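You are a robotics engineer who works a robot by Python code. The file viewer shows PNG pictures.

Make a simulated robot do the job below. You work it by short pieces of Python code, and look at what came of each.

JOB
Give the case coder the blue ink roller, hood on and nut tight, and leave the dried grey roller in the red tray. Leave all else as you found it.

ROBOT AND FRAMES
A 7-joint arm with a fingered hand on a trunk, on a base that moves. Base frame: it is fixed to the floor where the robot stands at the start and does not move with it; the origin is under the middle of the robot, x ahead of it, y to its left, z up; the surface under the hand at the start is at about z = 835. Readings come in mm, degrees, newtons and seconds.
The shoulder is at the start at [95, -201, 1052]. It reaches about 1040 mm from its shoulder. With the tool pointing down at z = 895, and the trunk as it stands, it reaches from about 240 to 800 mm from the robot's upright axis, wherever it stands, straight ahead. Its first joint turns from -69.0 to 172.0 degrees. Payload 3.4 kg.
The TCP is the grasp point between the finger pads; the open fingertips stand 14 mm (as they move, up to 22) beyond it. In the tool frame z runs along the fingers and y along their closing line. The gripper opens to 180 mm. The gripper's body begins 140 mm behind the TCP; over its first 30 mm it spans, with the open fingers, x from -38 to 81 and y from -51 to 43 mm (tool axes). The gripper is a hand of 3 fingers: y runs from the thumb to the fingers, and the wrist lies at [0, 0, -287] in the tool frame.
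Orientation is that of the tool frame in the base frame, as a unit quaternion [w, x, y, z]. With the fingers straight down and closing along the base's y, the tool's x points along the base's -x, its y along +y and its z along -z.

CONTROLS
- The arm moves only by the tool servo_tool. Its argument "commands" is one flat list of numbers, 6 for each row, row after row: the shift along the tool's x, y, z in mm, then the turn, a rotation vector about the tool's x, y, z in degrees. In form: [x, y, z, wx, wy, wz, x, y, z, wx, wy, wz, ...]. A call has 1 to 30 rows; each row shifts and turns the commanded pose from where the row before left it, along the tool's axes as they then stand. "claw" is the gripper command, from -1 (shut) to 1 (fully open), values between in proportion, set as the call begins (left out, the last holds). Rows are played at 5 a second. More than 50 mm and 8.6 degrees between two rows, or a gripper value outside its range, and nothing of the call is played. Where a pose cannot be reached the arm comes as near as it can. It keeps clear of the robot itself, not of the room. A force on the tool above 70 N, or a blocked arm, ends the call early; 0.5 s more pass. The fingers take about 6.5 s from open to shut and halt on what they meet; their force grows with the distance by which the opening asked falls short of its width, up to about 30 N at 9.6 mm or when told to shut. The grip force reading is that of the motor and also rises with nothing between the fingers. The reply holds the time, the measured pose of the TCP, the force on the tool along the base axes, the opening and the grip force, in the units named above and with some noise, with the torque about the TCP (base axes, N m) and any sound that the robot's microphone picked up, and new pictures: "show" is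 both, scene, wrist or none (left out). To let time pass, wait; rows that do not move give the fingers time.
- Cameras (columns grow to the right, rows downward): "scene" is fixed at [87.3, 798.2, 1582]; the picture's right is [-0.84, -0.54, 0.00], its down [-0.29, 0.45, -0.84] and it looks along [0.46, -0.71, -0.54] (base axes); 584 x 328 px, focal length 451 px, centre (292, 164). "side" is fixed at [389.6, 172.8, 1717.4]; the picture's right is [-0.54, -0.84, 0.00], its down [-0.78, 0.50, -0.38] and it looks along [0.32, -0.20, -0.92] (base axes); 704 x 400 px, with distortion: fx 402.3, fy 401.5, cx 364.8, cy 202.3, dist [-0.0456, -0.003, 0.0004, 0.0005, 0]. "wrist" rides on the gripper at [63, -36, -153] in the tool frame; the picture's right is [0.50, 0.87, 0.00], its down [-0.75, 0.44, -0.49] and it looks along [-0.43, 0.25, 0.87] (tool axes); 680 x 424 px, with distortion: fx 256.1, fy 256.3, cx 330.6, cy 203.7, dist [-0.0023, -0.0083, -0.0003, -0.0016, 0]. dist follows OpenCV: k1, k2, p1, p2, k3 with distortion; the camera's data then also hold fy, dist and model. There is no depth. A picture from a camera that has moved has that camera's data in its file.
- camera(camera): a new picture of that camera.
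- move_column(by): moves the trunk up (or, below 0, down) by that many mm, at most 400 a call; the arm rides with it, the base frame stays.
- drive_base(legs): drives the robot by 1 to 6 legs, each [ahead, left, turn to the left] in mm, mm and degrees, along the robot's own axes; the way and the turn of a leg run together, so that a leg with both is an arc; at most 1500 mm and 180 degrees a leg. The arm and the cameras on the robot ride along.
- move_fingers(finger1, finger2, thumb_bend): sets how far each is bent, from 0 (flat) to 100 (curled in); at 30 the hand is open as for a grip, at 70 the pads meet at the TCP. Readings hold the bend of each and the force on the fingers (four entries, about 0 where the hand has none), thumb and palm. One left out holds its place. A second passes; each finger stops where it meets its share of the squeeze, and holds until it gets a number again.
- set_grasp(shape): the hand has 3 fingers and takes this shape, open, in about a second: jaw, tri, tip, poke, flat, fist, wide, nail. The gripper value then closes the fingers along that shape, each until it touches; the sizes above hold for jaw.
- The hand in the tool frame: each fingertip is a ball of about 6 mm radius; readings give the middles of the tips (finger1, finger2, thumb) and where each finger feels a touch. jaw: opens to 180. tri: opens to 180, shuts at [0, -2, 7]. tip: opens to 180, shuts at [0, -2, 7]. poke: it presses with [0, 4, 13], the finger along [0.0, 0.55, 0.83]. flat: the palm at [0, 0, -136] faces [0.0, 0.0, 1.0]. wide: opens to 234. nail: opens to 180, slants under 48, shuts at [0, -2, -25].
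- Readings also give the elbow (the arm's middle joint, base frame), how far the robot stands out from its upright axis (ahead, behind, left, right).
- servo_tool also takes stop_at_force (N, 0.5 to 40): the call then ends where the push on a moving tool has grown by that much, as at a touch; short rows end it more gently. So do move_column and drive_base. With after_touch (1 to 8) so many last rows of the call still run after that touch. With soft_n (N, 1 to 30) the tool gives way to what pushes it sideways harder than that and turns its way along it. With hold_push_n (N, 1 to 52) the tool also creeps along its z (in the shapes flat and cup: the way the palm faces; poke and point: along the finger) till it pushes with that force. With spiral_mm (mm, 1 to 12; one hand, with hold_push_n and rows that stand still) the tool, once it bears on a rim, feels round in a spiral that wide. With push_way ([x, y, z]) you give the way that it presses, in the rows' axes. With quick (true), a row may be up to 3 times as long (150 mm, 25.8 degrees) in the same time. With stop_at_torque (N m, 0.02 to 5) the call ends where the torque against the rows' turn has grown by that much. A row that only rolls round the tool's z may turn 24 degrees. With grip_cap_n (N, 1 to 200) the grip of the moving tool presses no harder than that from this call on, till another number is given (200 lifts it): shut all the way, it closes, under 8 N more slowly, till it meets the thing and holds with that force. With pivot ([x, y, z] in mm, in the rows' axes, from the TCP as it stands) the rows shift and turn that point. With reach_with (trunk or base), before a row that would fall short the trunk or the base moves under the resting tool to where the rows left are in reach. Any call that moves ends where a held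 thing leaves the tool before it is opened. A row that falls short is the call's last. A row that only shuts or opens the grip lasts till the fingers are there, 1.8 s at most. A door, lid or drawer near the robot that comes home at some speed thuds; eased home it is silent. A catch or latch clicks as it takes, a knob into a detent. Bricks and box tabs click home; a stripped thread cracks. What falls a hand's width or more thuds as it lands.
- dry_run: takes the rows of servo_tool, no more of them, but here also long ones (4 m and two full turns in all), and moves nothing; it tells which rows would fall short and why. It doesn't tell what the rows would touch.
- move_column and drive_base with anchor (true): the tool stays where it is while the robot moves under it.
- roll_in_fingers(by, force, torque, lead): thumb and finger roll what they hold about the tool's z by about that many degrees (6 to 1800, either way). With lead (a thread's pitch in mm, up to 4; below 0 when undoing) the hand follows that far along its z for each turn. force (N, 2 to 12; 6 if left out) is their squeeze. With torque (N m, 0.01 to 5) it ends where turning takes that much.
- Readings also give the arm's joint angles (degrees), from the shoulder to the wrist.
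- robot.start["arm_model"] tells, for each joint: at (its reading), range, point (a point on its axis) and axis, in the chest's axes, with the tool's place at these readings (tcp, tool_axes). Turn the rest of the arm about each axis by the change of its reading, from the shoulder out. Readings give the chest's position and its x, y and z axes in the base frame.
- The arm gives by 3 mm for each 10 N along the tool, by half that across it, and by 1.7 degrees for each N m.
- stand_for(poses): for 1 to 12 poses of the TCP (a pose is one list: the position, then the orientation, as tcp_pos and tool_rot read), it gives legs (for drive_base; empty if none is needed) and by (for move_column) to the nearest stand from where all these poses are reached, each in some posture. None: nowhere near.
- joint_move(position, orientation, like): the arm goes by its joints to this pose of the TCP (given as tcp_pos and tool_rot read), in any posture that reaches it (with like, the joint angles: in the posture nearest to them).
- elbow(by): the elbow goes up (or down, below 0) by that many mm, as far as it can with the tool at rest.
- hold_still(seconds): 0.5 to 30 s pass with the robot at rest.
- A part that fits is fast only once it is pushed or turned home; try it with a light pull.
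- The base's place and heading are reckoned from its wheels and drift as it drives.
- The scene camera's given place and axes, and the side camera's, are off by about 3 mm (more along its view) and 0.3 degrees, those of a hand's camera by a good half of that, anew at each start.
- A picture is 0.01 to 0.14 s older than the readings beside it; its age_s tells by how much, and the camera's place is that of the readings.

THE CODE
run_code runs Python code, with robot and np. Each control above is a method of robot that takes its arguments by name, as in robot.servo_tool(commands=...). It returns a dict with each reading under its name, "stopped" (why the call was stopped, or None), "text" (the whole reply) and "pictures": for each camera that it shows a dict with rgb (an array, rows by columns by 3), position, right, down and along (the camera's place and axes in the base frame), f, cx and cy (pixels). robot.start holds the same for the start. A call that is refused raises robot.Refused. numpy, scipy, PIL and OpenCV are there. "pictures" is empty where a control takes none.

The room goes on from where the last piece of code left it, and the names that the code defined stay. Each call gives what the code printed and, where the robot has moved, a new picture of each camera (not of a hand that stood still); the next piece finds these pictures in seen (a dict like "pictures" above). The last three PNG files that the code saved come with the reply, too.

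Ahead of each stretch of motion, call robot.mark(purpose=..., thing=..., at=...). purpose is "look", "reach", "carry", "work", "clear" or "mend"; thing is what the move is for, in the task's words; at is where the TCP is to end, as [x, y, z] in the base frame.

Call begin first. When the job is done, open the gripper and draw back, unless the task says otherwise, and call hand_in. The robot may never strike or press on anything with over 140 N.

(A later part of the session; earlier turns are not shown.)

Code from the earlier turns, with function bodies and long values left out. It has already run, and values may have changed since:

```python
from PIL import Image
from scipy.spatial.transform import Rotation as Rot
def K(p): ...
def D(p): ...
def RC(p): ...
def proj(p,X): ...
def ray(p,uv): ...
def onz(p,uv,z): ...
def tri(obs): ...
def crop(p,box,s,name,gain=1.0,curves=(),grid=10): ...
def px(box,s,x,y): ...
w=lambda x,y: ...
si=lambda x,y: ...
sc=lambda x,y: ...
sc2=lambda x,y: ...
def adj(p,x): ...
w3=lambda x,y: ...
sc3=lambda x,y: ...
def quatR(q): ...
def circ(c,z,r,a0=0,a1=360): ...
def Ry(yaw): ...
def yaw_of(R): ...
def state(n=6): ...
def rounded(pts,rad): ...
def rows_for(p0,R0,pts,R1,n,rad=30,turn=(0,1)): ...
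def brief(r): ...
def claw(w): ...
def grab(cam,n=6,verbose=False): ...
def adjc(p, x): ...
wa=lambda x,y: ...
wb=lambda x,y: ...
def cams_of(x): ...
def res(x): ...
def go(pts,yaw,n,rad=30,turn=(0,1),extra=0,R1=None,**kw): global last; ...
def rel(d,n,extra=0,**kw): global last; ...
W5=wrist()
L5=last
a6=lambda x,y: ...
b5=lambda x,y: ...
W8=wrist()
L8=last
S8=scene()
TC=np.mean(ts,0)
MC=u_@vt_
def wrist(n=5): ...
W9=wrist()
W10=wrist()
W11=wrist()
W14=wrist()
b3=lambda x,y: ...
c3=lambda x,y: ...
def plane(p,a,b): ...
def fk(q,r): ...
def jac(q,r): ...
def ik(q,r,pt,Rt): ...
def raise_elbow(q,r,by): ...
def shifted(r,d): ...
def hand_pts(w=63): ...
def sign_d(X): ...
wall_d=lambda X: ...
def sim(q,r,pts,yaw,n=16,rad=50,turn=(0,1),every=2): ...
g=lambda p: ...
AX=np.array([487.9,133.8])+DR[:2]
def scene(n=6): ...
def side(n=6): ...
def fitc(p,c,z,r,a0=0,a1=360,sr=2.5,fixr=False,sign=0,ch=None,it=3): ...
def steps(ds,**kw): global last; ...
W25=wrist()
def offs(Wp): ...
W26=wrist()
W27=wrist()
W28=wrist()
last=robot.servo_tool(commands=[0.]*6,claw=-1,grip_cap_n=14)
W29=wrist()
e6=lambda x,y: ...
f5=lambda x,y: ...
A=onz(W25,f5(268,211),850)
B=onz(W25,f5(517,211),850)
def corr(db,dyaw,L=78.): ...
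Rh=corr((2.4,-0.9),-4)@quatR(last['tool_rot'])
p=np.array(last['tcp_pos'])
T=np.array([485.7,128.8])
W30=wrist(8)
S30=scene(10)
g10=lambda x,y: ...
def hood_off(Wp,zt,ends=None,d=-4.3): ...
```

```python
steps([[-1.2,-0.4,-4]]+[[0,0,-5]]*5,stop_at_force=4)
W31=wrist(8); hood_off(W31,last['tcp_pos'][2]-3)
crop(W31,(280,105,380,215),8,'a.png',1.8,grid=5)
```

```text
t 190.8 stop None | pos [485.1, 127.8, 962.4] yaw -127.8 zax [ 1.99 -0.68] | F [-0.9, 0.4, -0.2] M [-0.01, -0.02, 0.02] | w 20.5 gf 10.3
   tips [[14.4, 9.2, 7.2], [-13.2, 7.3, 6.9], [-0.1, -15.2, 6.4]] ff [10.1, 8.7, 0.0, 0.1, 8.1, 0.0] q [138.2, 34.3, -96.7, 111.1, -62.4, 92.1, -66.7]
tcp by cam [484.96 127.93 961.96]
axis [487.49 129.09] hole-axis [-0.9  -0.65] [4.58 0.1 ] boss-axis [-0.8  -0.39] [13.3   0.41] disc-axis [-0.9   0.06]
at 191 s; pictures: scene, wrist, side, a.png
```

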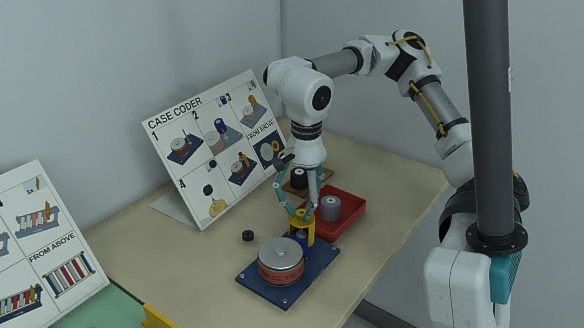

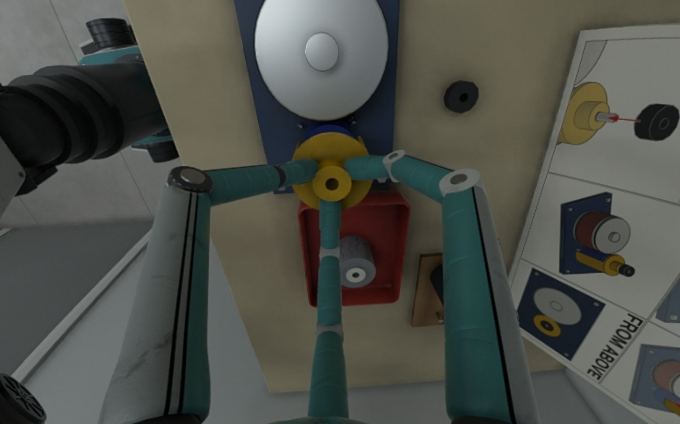

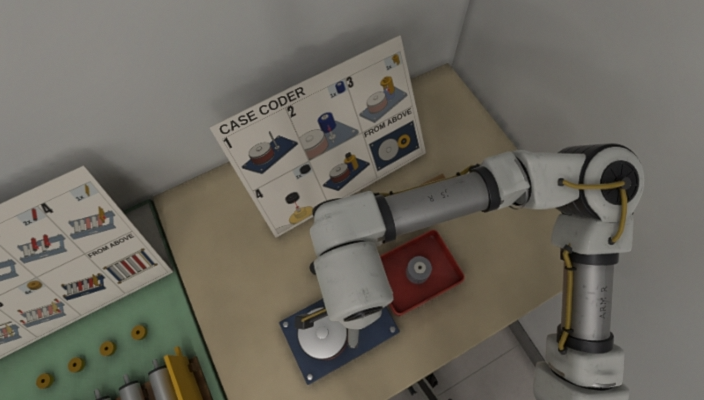

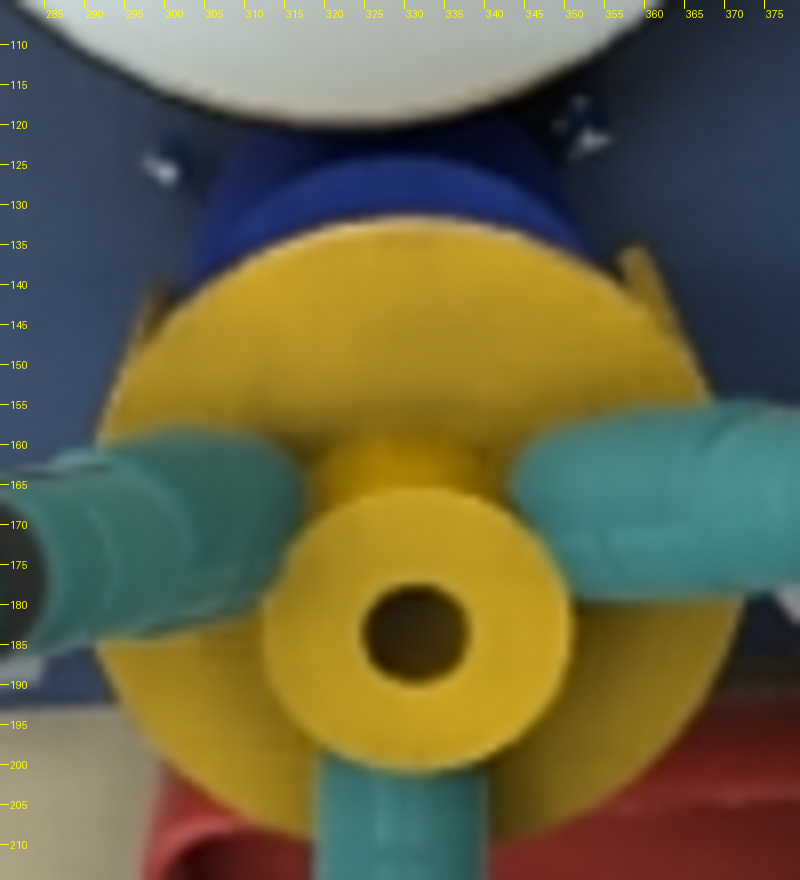

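```python
steps([[0.6,0.4,-0.5]]+[[0,0,-2]]*3+[[0,0,-4]]*6+[[0,0,-2]]*4,stop_at_force=4.5)
W32=wrist(8); hood_off(W32,last['tcp_pos'][2]-3); S32=scene(8)
crop(W32,(270,100,390,230),8,'a.png',1.8)
crop(S32,(265,185,345,265),12,'c.png',1.4,[circ(AX,925,12),circ(AX,912,30)])
```

```text
t 194.4 stop stopped in row 14: the force on the tool changed by as much as was asked; the commanded pose now lies on the row's line, as far along as the tool got | pos [486.3, 129.7, 926.1] yaw -127.8 zax [ 1.94 -0.58] | F [-1.2, -0.6, -0.6] M [0.04, 0.04, 0.03] | w 20.6 gf 12.2
   tips [[14.4, 9.2, 7.2], [-13.2, 7.3, 6.9], [0.2, -13.9, 7.0]] ff [13.2, 10.7, 0.1, 0.0, 11.4, 0.0] q [135.9, 34.4, -99.0, 113.5, -65.4, 88.7, -65.6]
tcp by cam [486.73 128.21 925.83]
axis [487.52 130.32] hole-axis [1.82 0.65] [3.17 0.6 ] boss-axis [0.32 0.05] [13.35  0.48] disc-axis [0.23 0.22]
at 194 s; pictures: scene, wrist, side, a.png, c.png
```

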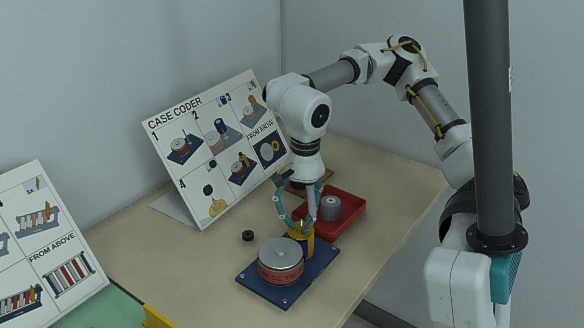

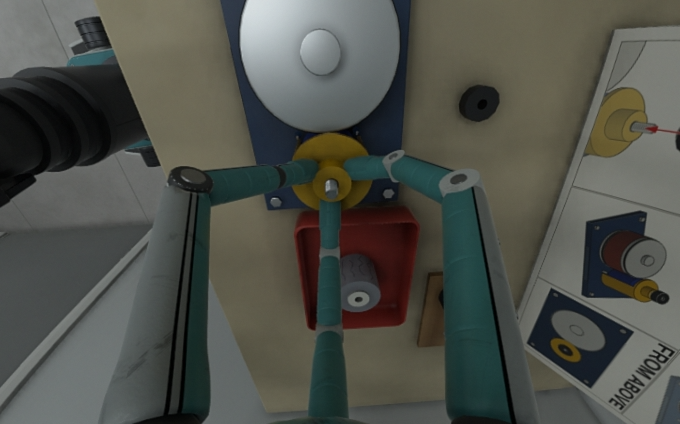

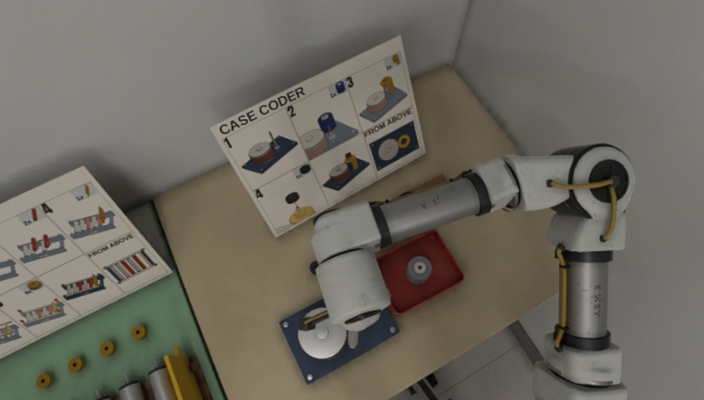

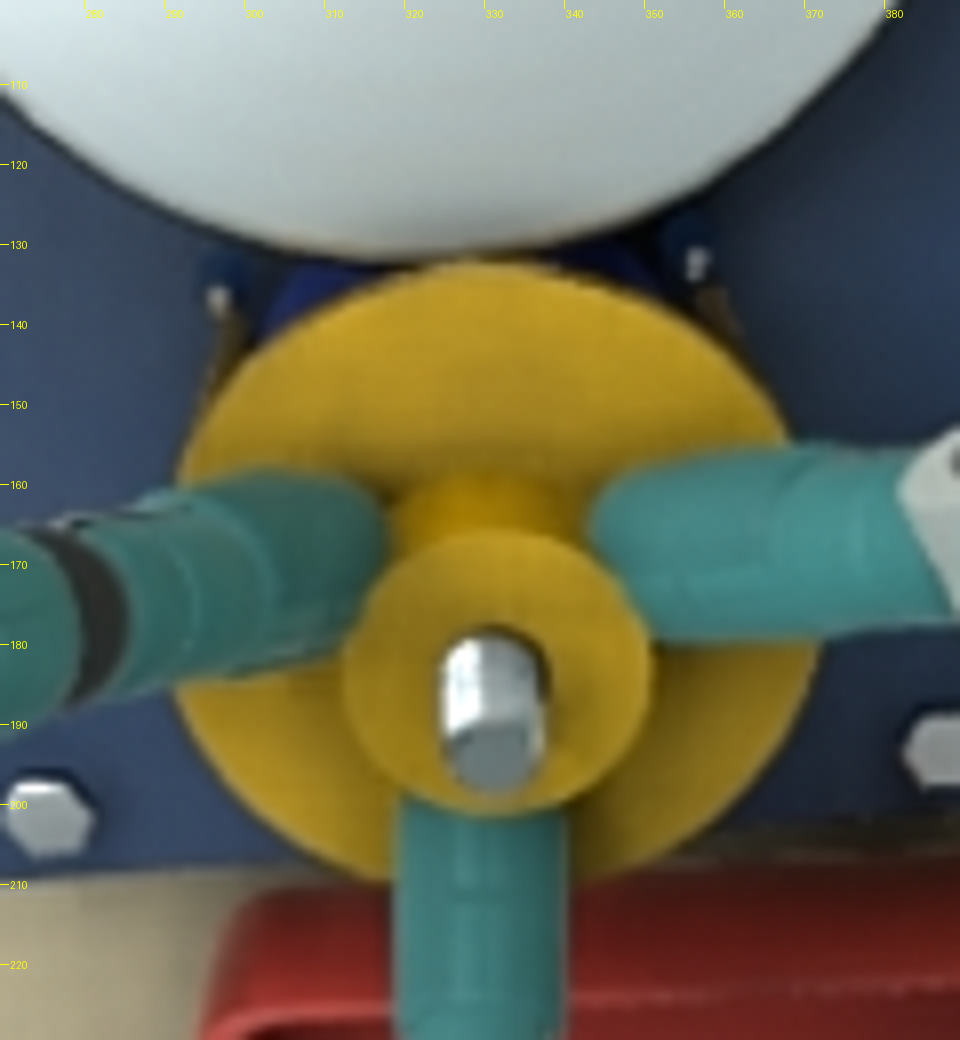

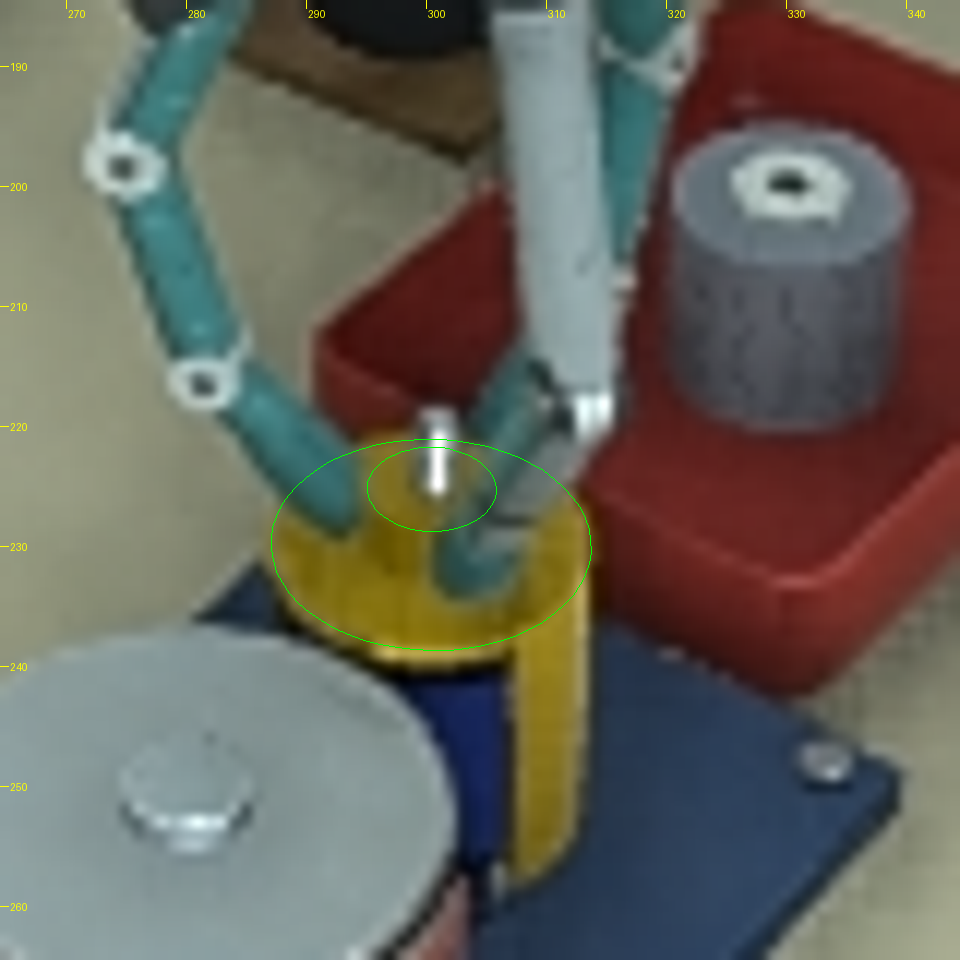

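```python
print(fitc(W8,[626,154],851,4.5,sign=1),L8['tcp_pos'])
n1=onz(W28,(310.5,37),851); n2=onz(W29,(307.3,40),851); n3=onz(W32,(482,104.5),851); print(n1,n2,n3)
NP=((n1+n2+n3)/3)[:2]
robot.mark(purpose='clear',thing='hood',at=[486,130,970])
last=robot.servo_tool(commands=[0,0,-1.8,0,0,0]+[0.]*6,claw=claw(40)); brief(last)
W33=wrist(); crop(W33,(270,100,390,230),7,'b.png',1.8)
robot.mark(purpose='reach',thing='nut',at=[float(NP[0]),float(NP[1]),851])
p=np.array(last['tcp_pos'])
go([[p[0],p[1],988],[*NP,985],[*NP,872]],-85,16,rad=[32,70],turn=(0.15,0.9))
W34=wrist(); S34=scene(10); SI34=side()
print(fitc(W34,NP,851,14.7,sign=1,sr=4),fitc(W34,NP,851,4.5,sign=1))
crop(W34,(270,120,390,240),7,'a.png',2.2,[circ(NP,851,15)])
a=np.concatenate([S8['rgb'][205:270,275:335],S34['rgb'][205:270,275:335]],1)
Image.fromarray(np.clip(a*1.4,0,255).astype(np.uint8)).resize((120*11,65*11),Image.BICUBIC).save('c.png')
```

```text
[624.32 155.1    4.1    0.23] [625.8, 154.2, 850.6]
[624.74 150.79 851.  ] [623.88 150.97 851.  ] [625.   151.51 851.  ]
t 195.5 stop None | pos [486.3, 128.6, 928.7] yaw -127.8 zax [ 1.99 -0.68] | F [0.6, 0.0, 0.1] M [-0.02, 0.0, 0.0] | w 38.3 gf 0.1
   tips [[21.1, 12.5, 7.1], [-21.5, 12.6, 7.3], [-0.6, -24.7, 7.3]] ff [0.1, 0.0, 0.1, 0.0, 0.0, 0.0] q [136.1, 34.4, -98.9, 113.4, -65.3, 88.8, -65.7]
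tcp by cam [486.66 128.23 930.06]
t 199.2 stop None | pos [623.8, 151.7, 874.2] yaw -84.9 zax [-0.17  0.15] | F [-1.2, 0.1, -0.3] M [0.02, -0.02, 0.02] | w 41.0 gf 0.0
   tips [[21.3, 13.1, 7.2], [-23.2, 13.6, 7.3], [0.0, -26.2, 6.8]] ff [0.0, 0.1, 0.0, 0.1, 0.0, 0.0] q [122.2, 27.0, -97.3, 89.1, -74.8, 90.8, -123.9]
tcp by cam [624.43 151.01 872.86]
[622.85 151.42  15.79   0.77] [623.8  149.84   4.09   0.34]
at 199 s; pictures: scene, wrist, side, b.png, a.png, c.png
```

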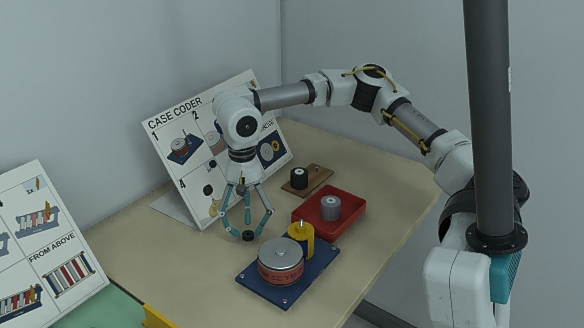

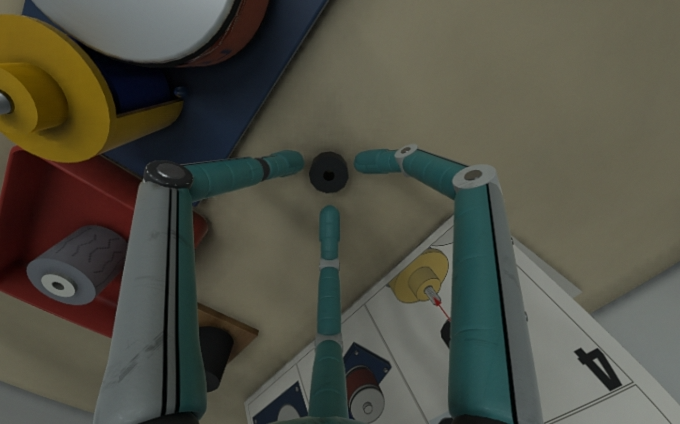

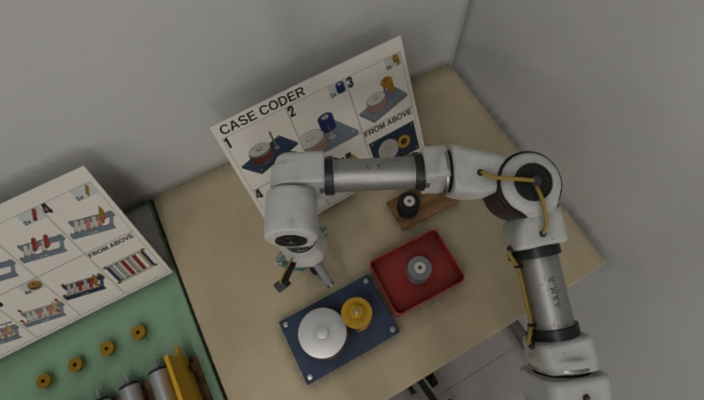

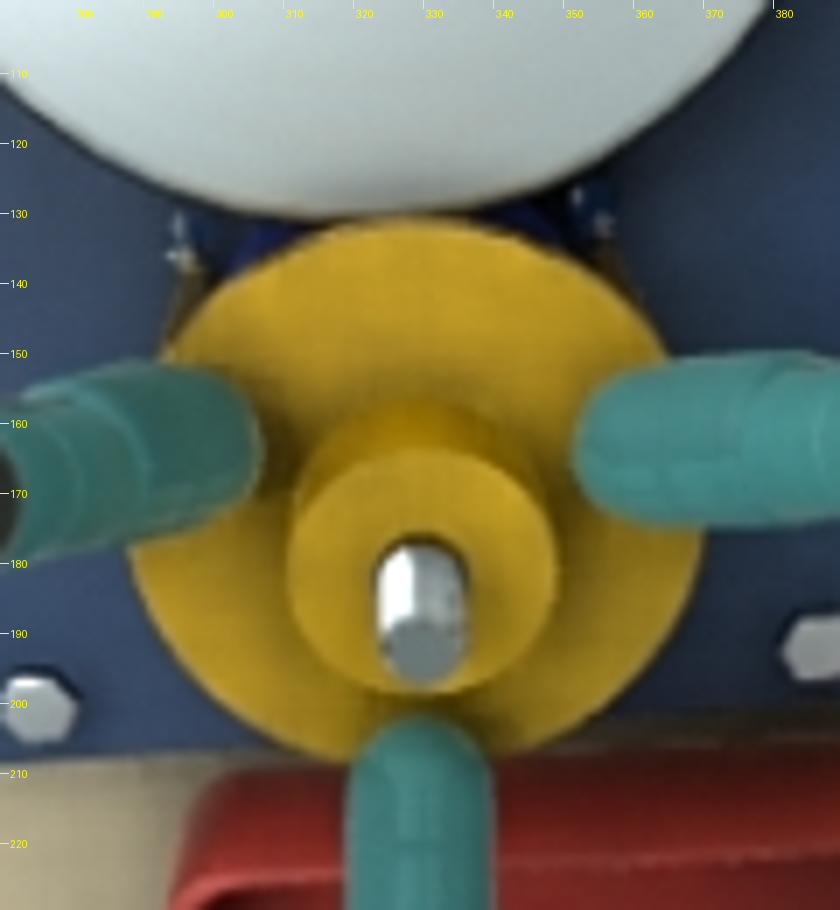

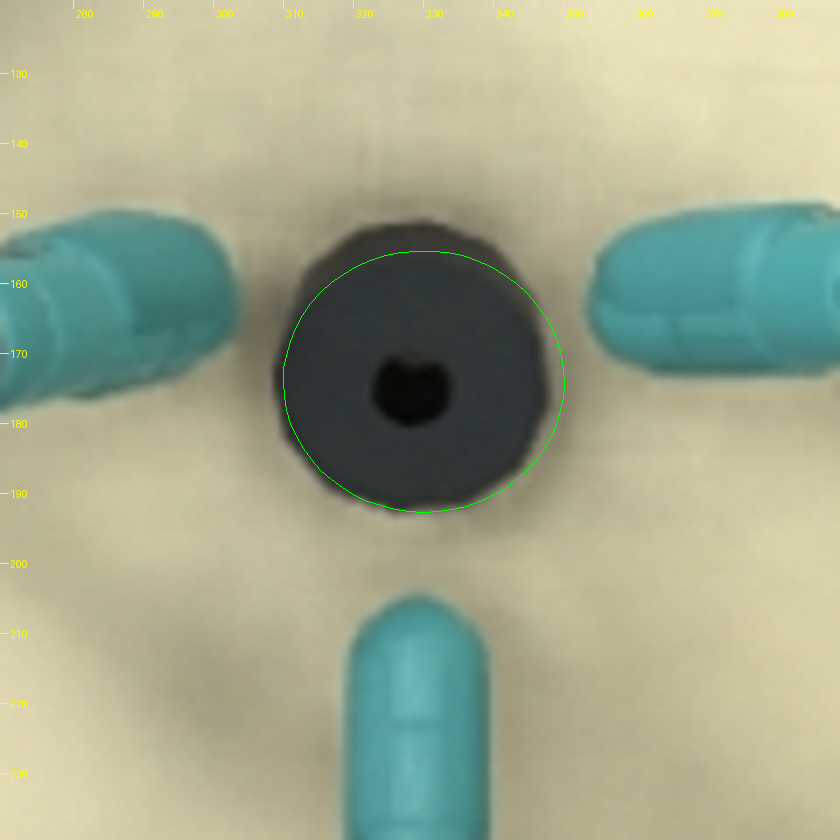

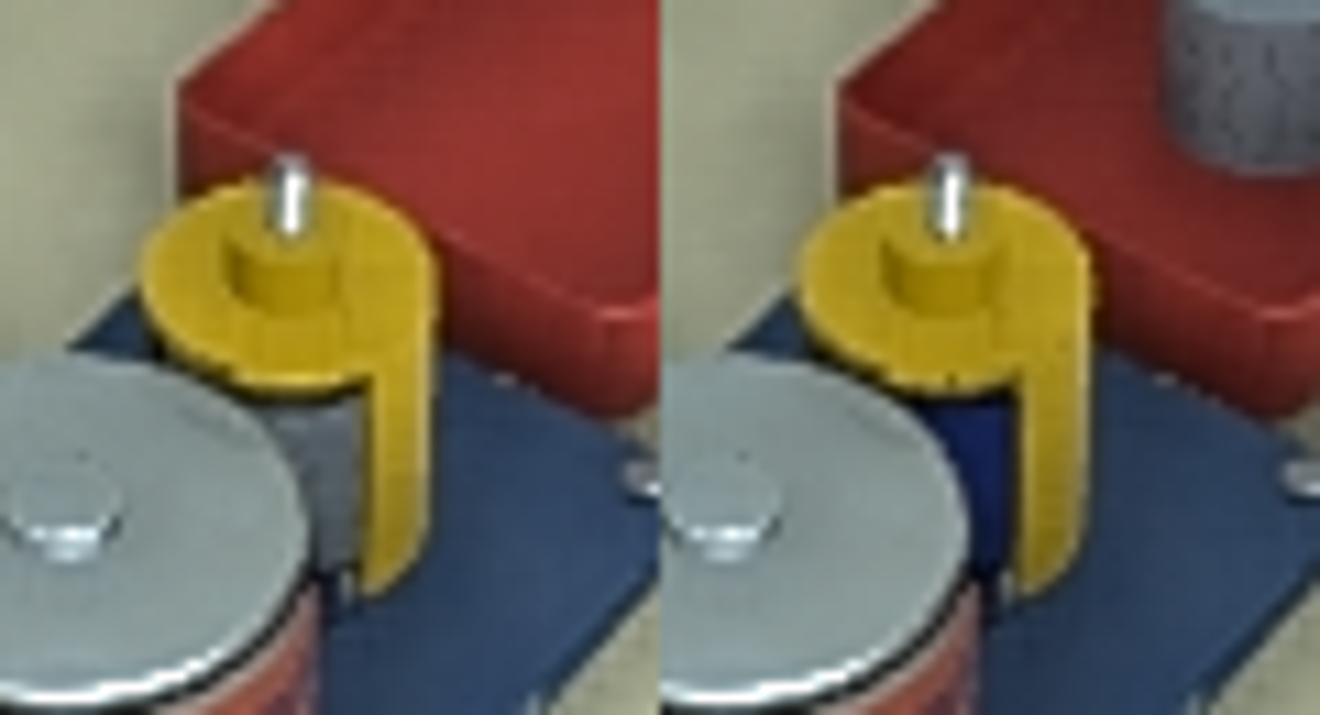

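```python
go([[624,150,851.4]],-85,4)
last=robot.servo_tool(commands=[0.]*6,claw=-1,grip_cap_n=10); brief(last); print(last.get('mean force'),last.get('touch'))
W35=wrist(); t=np.array(last['tcp_pos']); print(fitc(W35,t,851,4.2,sign=1))
crop(W35,(270,120,390,240),7,'a.png',2.2)
```

```text
t 200.5 stop None | pos [623.2, 149.9, 850.5] yaw -84.9 zax [-0.09  0.24] | F [0.6, -0.7, 0.1] M [0.0, 0.04, 0.01] | w 41.0 gf 0.1
   tips [[21.3, 13.1, 7.2], [-23.2, 13.6, 7.3], [0.0, -26.2, 6.8]] ff [0.1, 0.0, 0.1, 0.0, 0.0, 0.1] q [121.1, 27.5, -99.1, 90.2, -75.9, 88.4, -123.7]
t 202.1 stop None | pos [623.0, 149.8, 850.1] yaw -84.9 zax [-0.09  0.24] | F [0.1, 0.5, 0.2] M [0.02, -0.06, 0.01] | w 26.2 gf 10.2
   tips [[15.8, 7.7, 6.4], [-16.2, 8.9, 6.2], [0.3, -17.5, 5.7]] ff [8.9, 10.2, 0.0, 0.0, 8.7, 0.0] q [121.1, 27.5, -99.1, 90.2, -75.9, 88.4, -123.7]
[-0.06, -0.04, 0.29] [[12.1, 6.8, 7.2], [-12.0, 6.5, 7.4], [-1.0, -14.3, 5.9]]
tcp by cam [623.64 149.44 850.03]
[622.81 150.24   4.21   0.08]
at 202 s; pictures: scene, wrist, side, a.png
```

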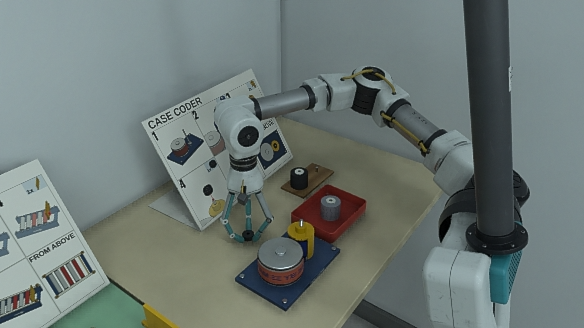

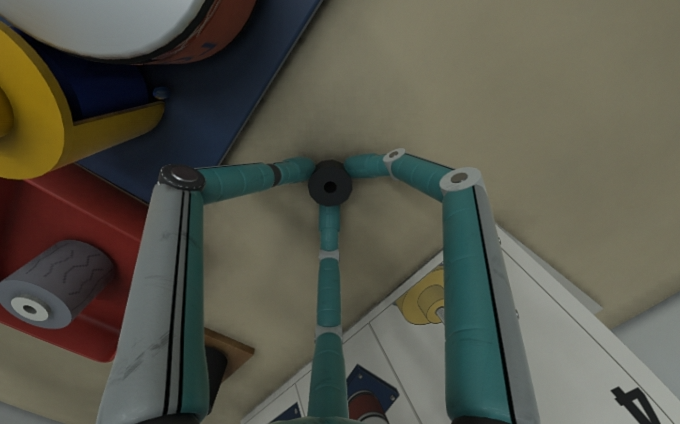

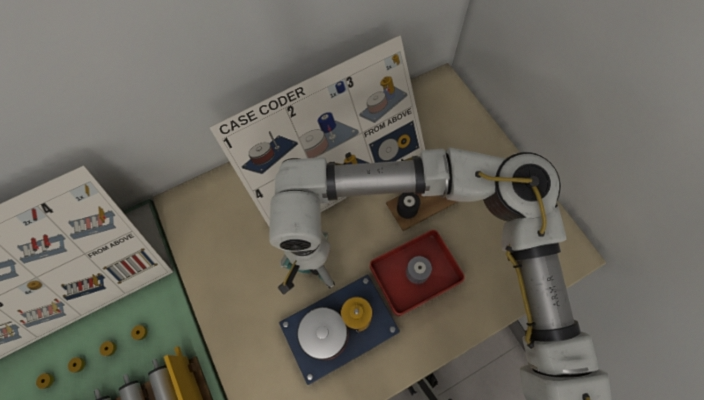

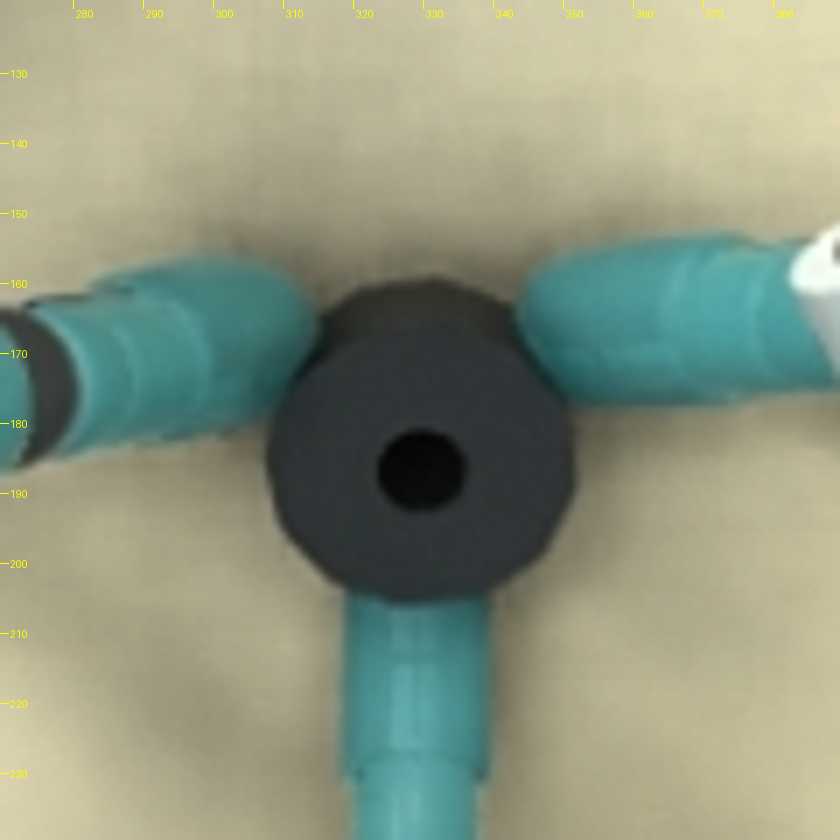

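```python
robot.mark(purpose='carry',thing='nut',at=[487.4,129.4,946])
p=np.array(last['tcp_pos']); T=np.array([487.4,129.3])
go([[p[0],p[1],990],[*T,992],[*T,961]],-47,17,rad=[70,25],turn=(0.15,0.85),extra=1)
W36=wrist(8); S36=scene(8)
def nut_off(Wp,d=-4.3,zt=0.7):
    t=np.array(Wp['L']['tcp_pos'])
    wh=fitc(Wp,[492,210+d],903,48,60,250,4,sign=-1); axx=wh[:2]+[-4.8,-76.9]
    ca=yaw_of(quatR(Wp['L']['tool_rot']))+210
    dd=fitc(Wp,axx,909.3,30,ca-50,ca+50,fixr=True,sign=-1,ch=[1,0,-1])
    h=fitc(Wp,t,t[2]+zt,4.2,sign=1,sr=2)
    print('tcp',t,'wheel',wh,'axis',axx,'nut-axis',h[:2]-axx,h[2:],'disc-axis',dd[:2]-axx,dd[3])
def rewrist(Wp,L):
    q=dict(Wp); R=quatR(L['tool_rot']); q['position']=np.array(L['tcp_pos'])+R@TC; q['right'],q['down'],q['along']=MC@R.T; q['L']=L; return q
nut_off(rewrist(W5,L5),0,0); nut_off(W36)
crop(W36,(270,120,390,240),8,'a.png',1.8)
crop(S36,(265,185,345,265),12,'c.png',1.4)
```

```text
t 206.0 stop None | pos [487.1, 130.7, 959.8] yaw -47.0 zax [-0.33 -0.48] | F [-0.2, -0.8, 0.7] M [-0.01, -0.02, -0.02] | w 26.3 gf 9.9
   tips [[14.6, 8.8, 6.9], [-16.2, 8.9, 6.2], [0.3, -17.5, 5.7]] ff [9.5, 10.5, 0.1, 0.0, 7.8, 0.1] q [128.9, 33.6, -87.3, 109.0, -65.9, 98.8, -145.4]
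tcp by cam [487.55 130.17 960.62]
tcp [487.1 133.2 952.5] wheel [490.46 208.83  46.85   0.23] axis [485.66 131.93] nut-axis [0.58 0.69] [4.15 0.1 ] disc-axis [0.37 0.72] 0.5094833617008863
tcp [487.1 130.7 959.8] wheel [489.52 205.25  47.03   0.22] axis [484.72 128.35] nut-axis [2.29 2.3 ] [4.16 0.1 ] disc-axis [0.75 1.54] 0.2315645365890949
at 206 s; pictures: scene, wrist, side, a.png, c.png
```

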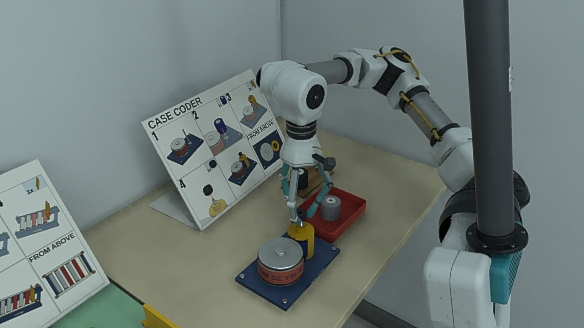

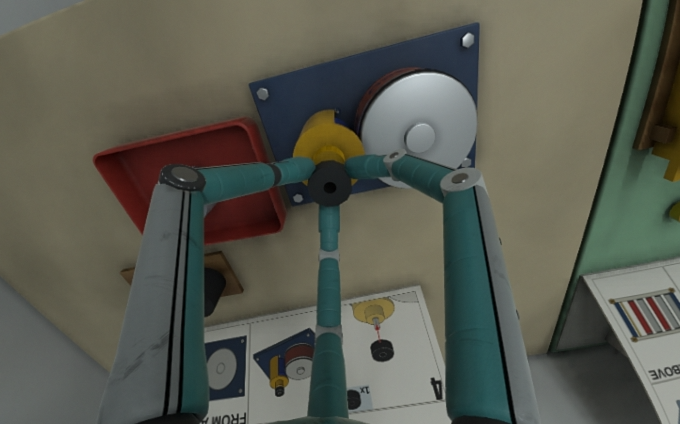

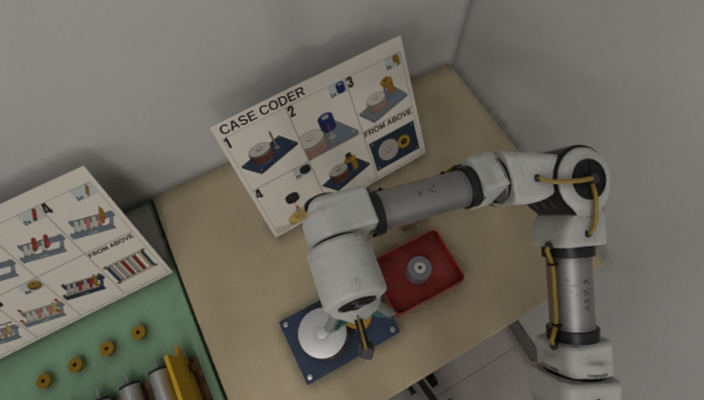

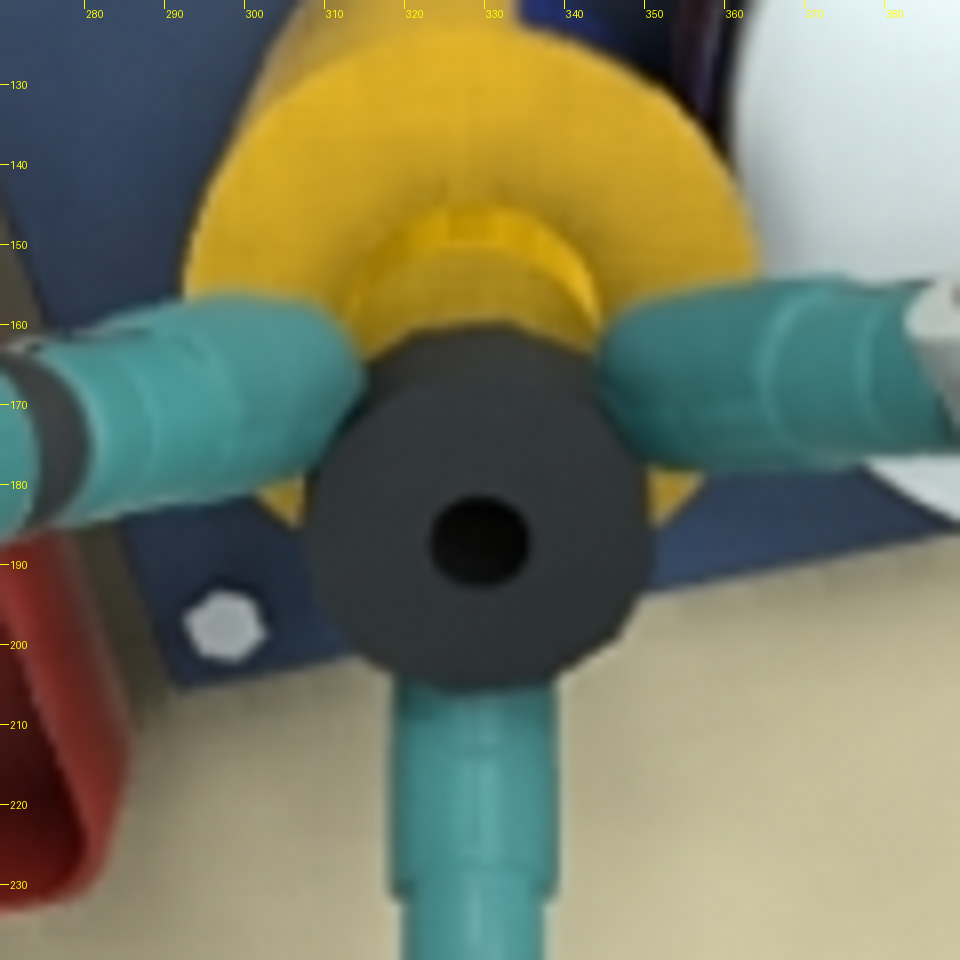

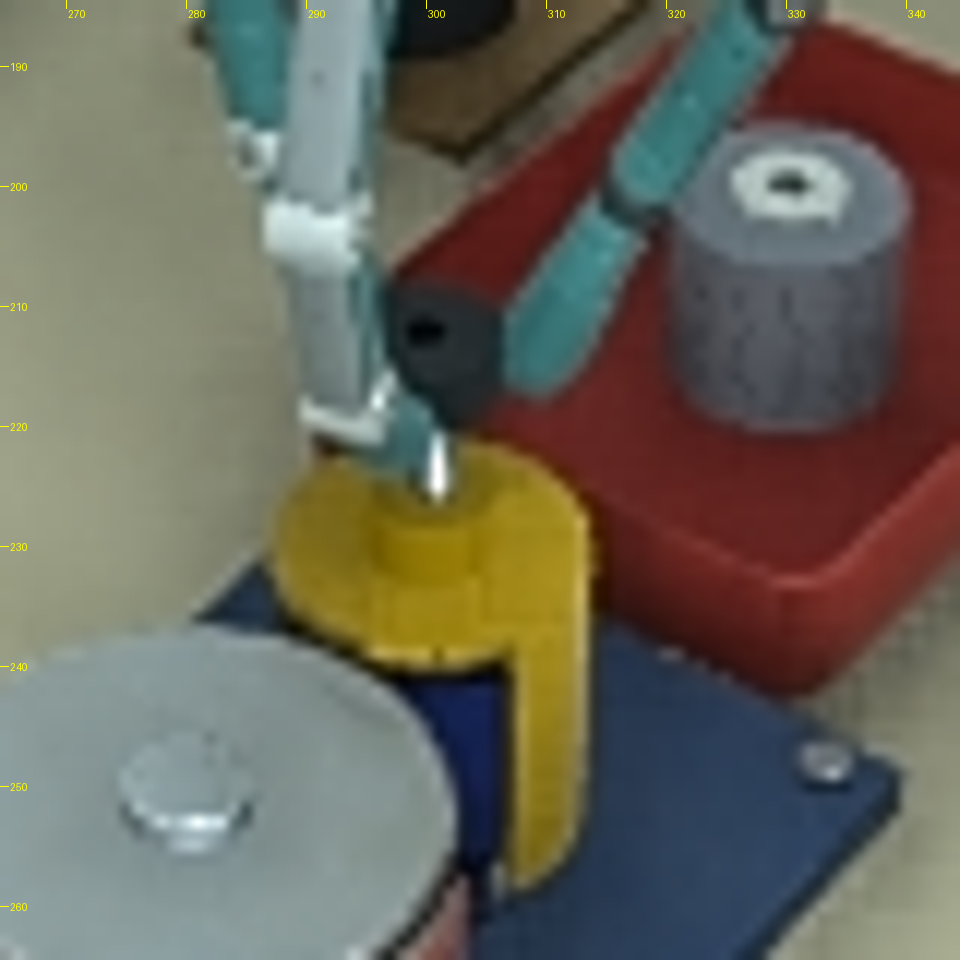

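```python
p=np.array(last['tcp_pos'])
go([p+[-1.3,-1.0,-2.0]],-47,1,extra=1,stop_at_force=4)
W37=wrist(8); nut_off(W37); S37=scene(8)
crop(S37,(265,185,345,265),12,'c.png',1.4)
```

```text
t 207.2 stop None | pos [487.0, 128.8, 960.0] yaw -47.1 zax [0.3  0.12] | F [0.1, -0.1, -0.5] M [0.0, 0.01, 0.02] | w 26.3 gf 10.0
   tips [[14.6, 8.8, 6.9], [-16.2, 8.9, 6.2], [0.3, -17.5, 5.7]] ff [9.3, 10.5, 0.0, 0.0, 7.8, 0.1] q [129.4, 34.3, -87.7, 110.0, -65.9, 97.8, -145.3]
tcp by cam [485.41 129.24 959.07]
tcp [487.  128.8 960. ] wheel [491.5  204.7   47.45   0.2 ] axis [486.7 127.8] nut-axis [0.21 0.95] [4.15 0.09] disc-axis [0.37 1.16] 0.218285346614748
at 207 s; pictures: scene, wrist, side, c.png
```

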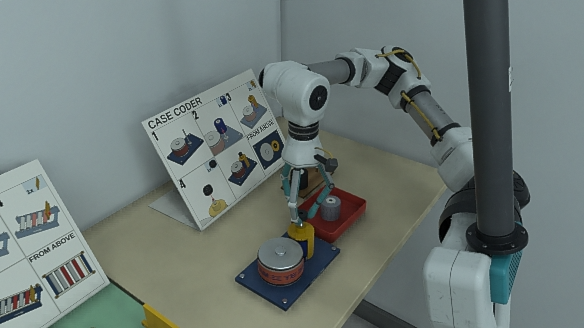

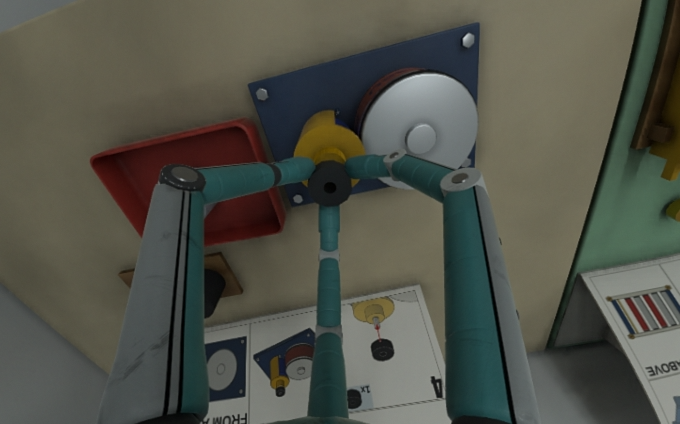

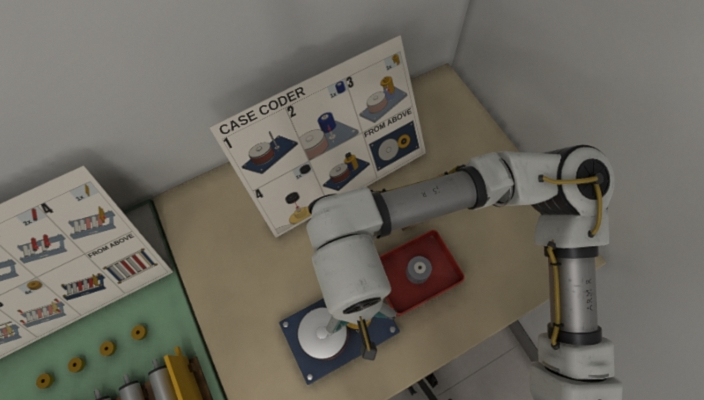

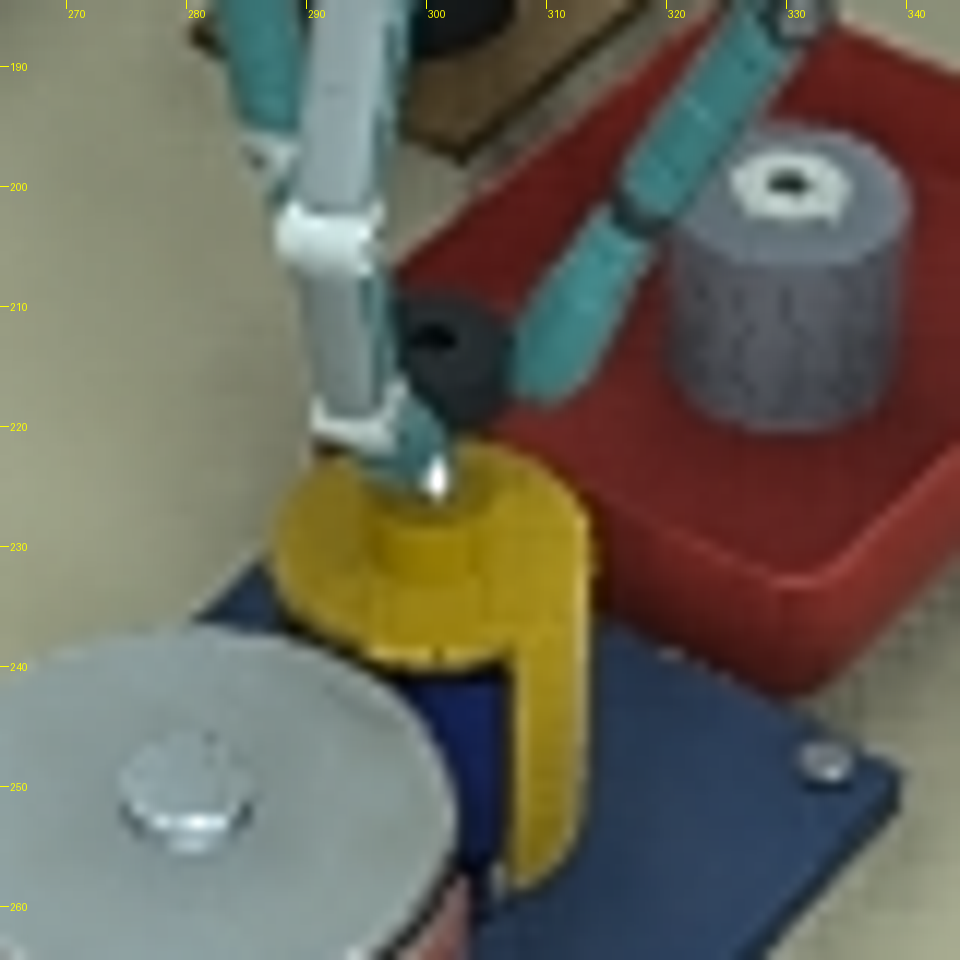

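```python
steps([[0.2,0,-2]]+[[0,0,-2]]*8,stop_at_force=4)
W38=wrist(8); nut_off(W38); S38=scene(8)
crop(W38,(270,120,390,240),8,'a.png',1.8)
crop(S38,(265,185,345,265),12,'c.png',1.4)
```

```text
t 209.5 stop stopped in row 9: the force on the tool changed by as much as was asked; the commanded pose now lies on the row's line, as far along as the tool got | pos [485.9, 129.3, 946.8] yaw -47.0 zax [0.45 0.18] | F [-0.4, -2.3, 1.2] M [-0.01, 0.01, 0.03] | w 25.6 gf 9.8
   tips [[14.6, 8.8, 6.9], [-16.2, 8.9, 6.2], [0.3, -17.5, 5.7]] ff [8.8, 11.0, 0.0, 0.0, 8.1, 0.1] q [128.3, 34.4, -88.1, 110.9, -67.1, 96.9, -144.8]
tcp by cam [486.56 129.73 946.43]
tcp [485.9 129.3 946.8] wheel [490.04 205.39  47.14   0.2 ] axis [485.24 128.49] nut-axis [0.35 0.32] [4.23 0.09] disc-axis [0.65 1.42] 0.2502130923137064
at 210 s; pictures: scene, wrist, side, a.png, c.png
```

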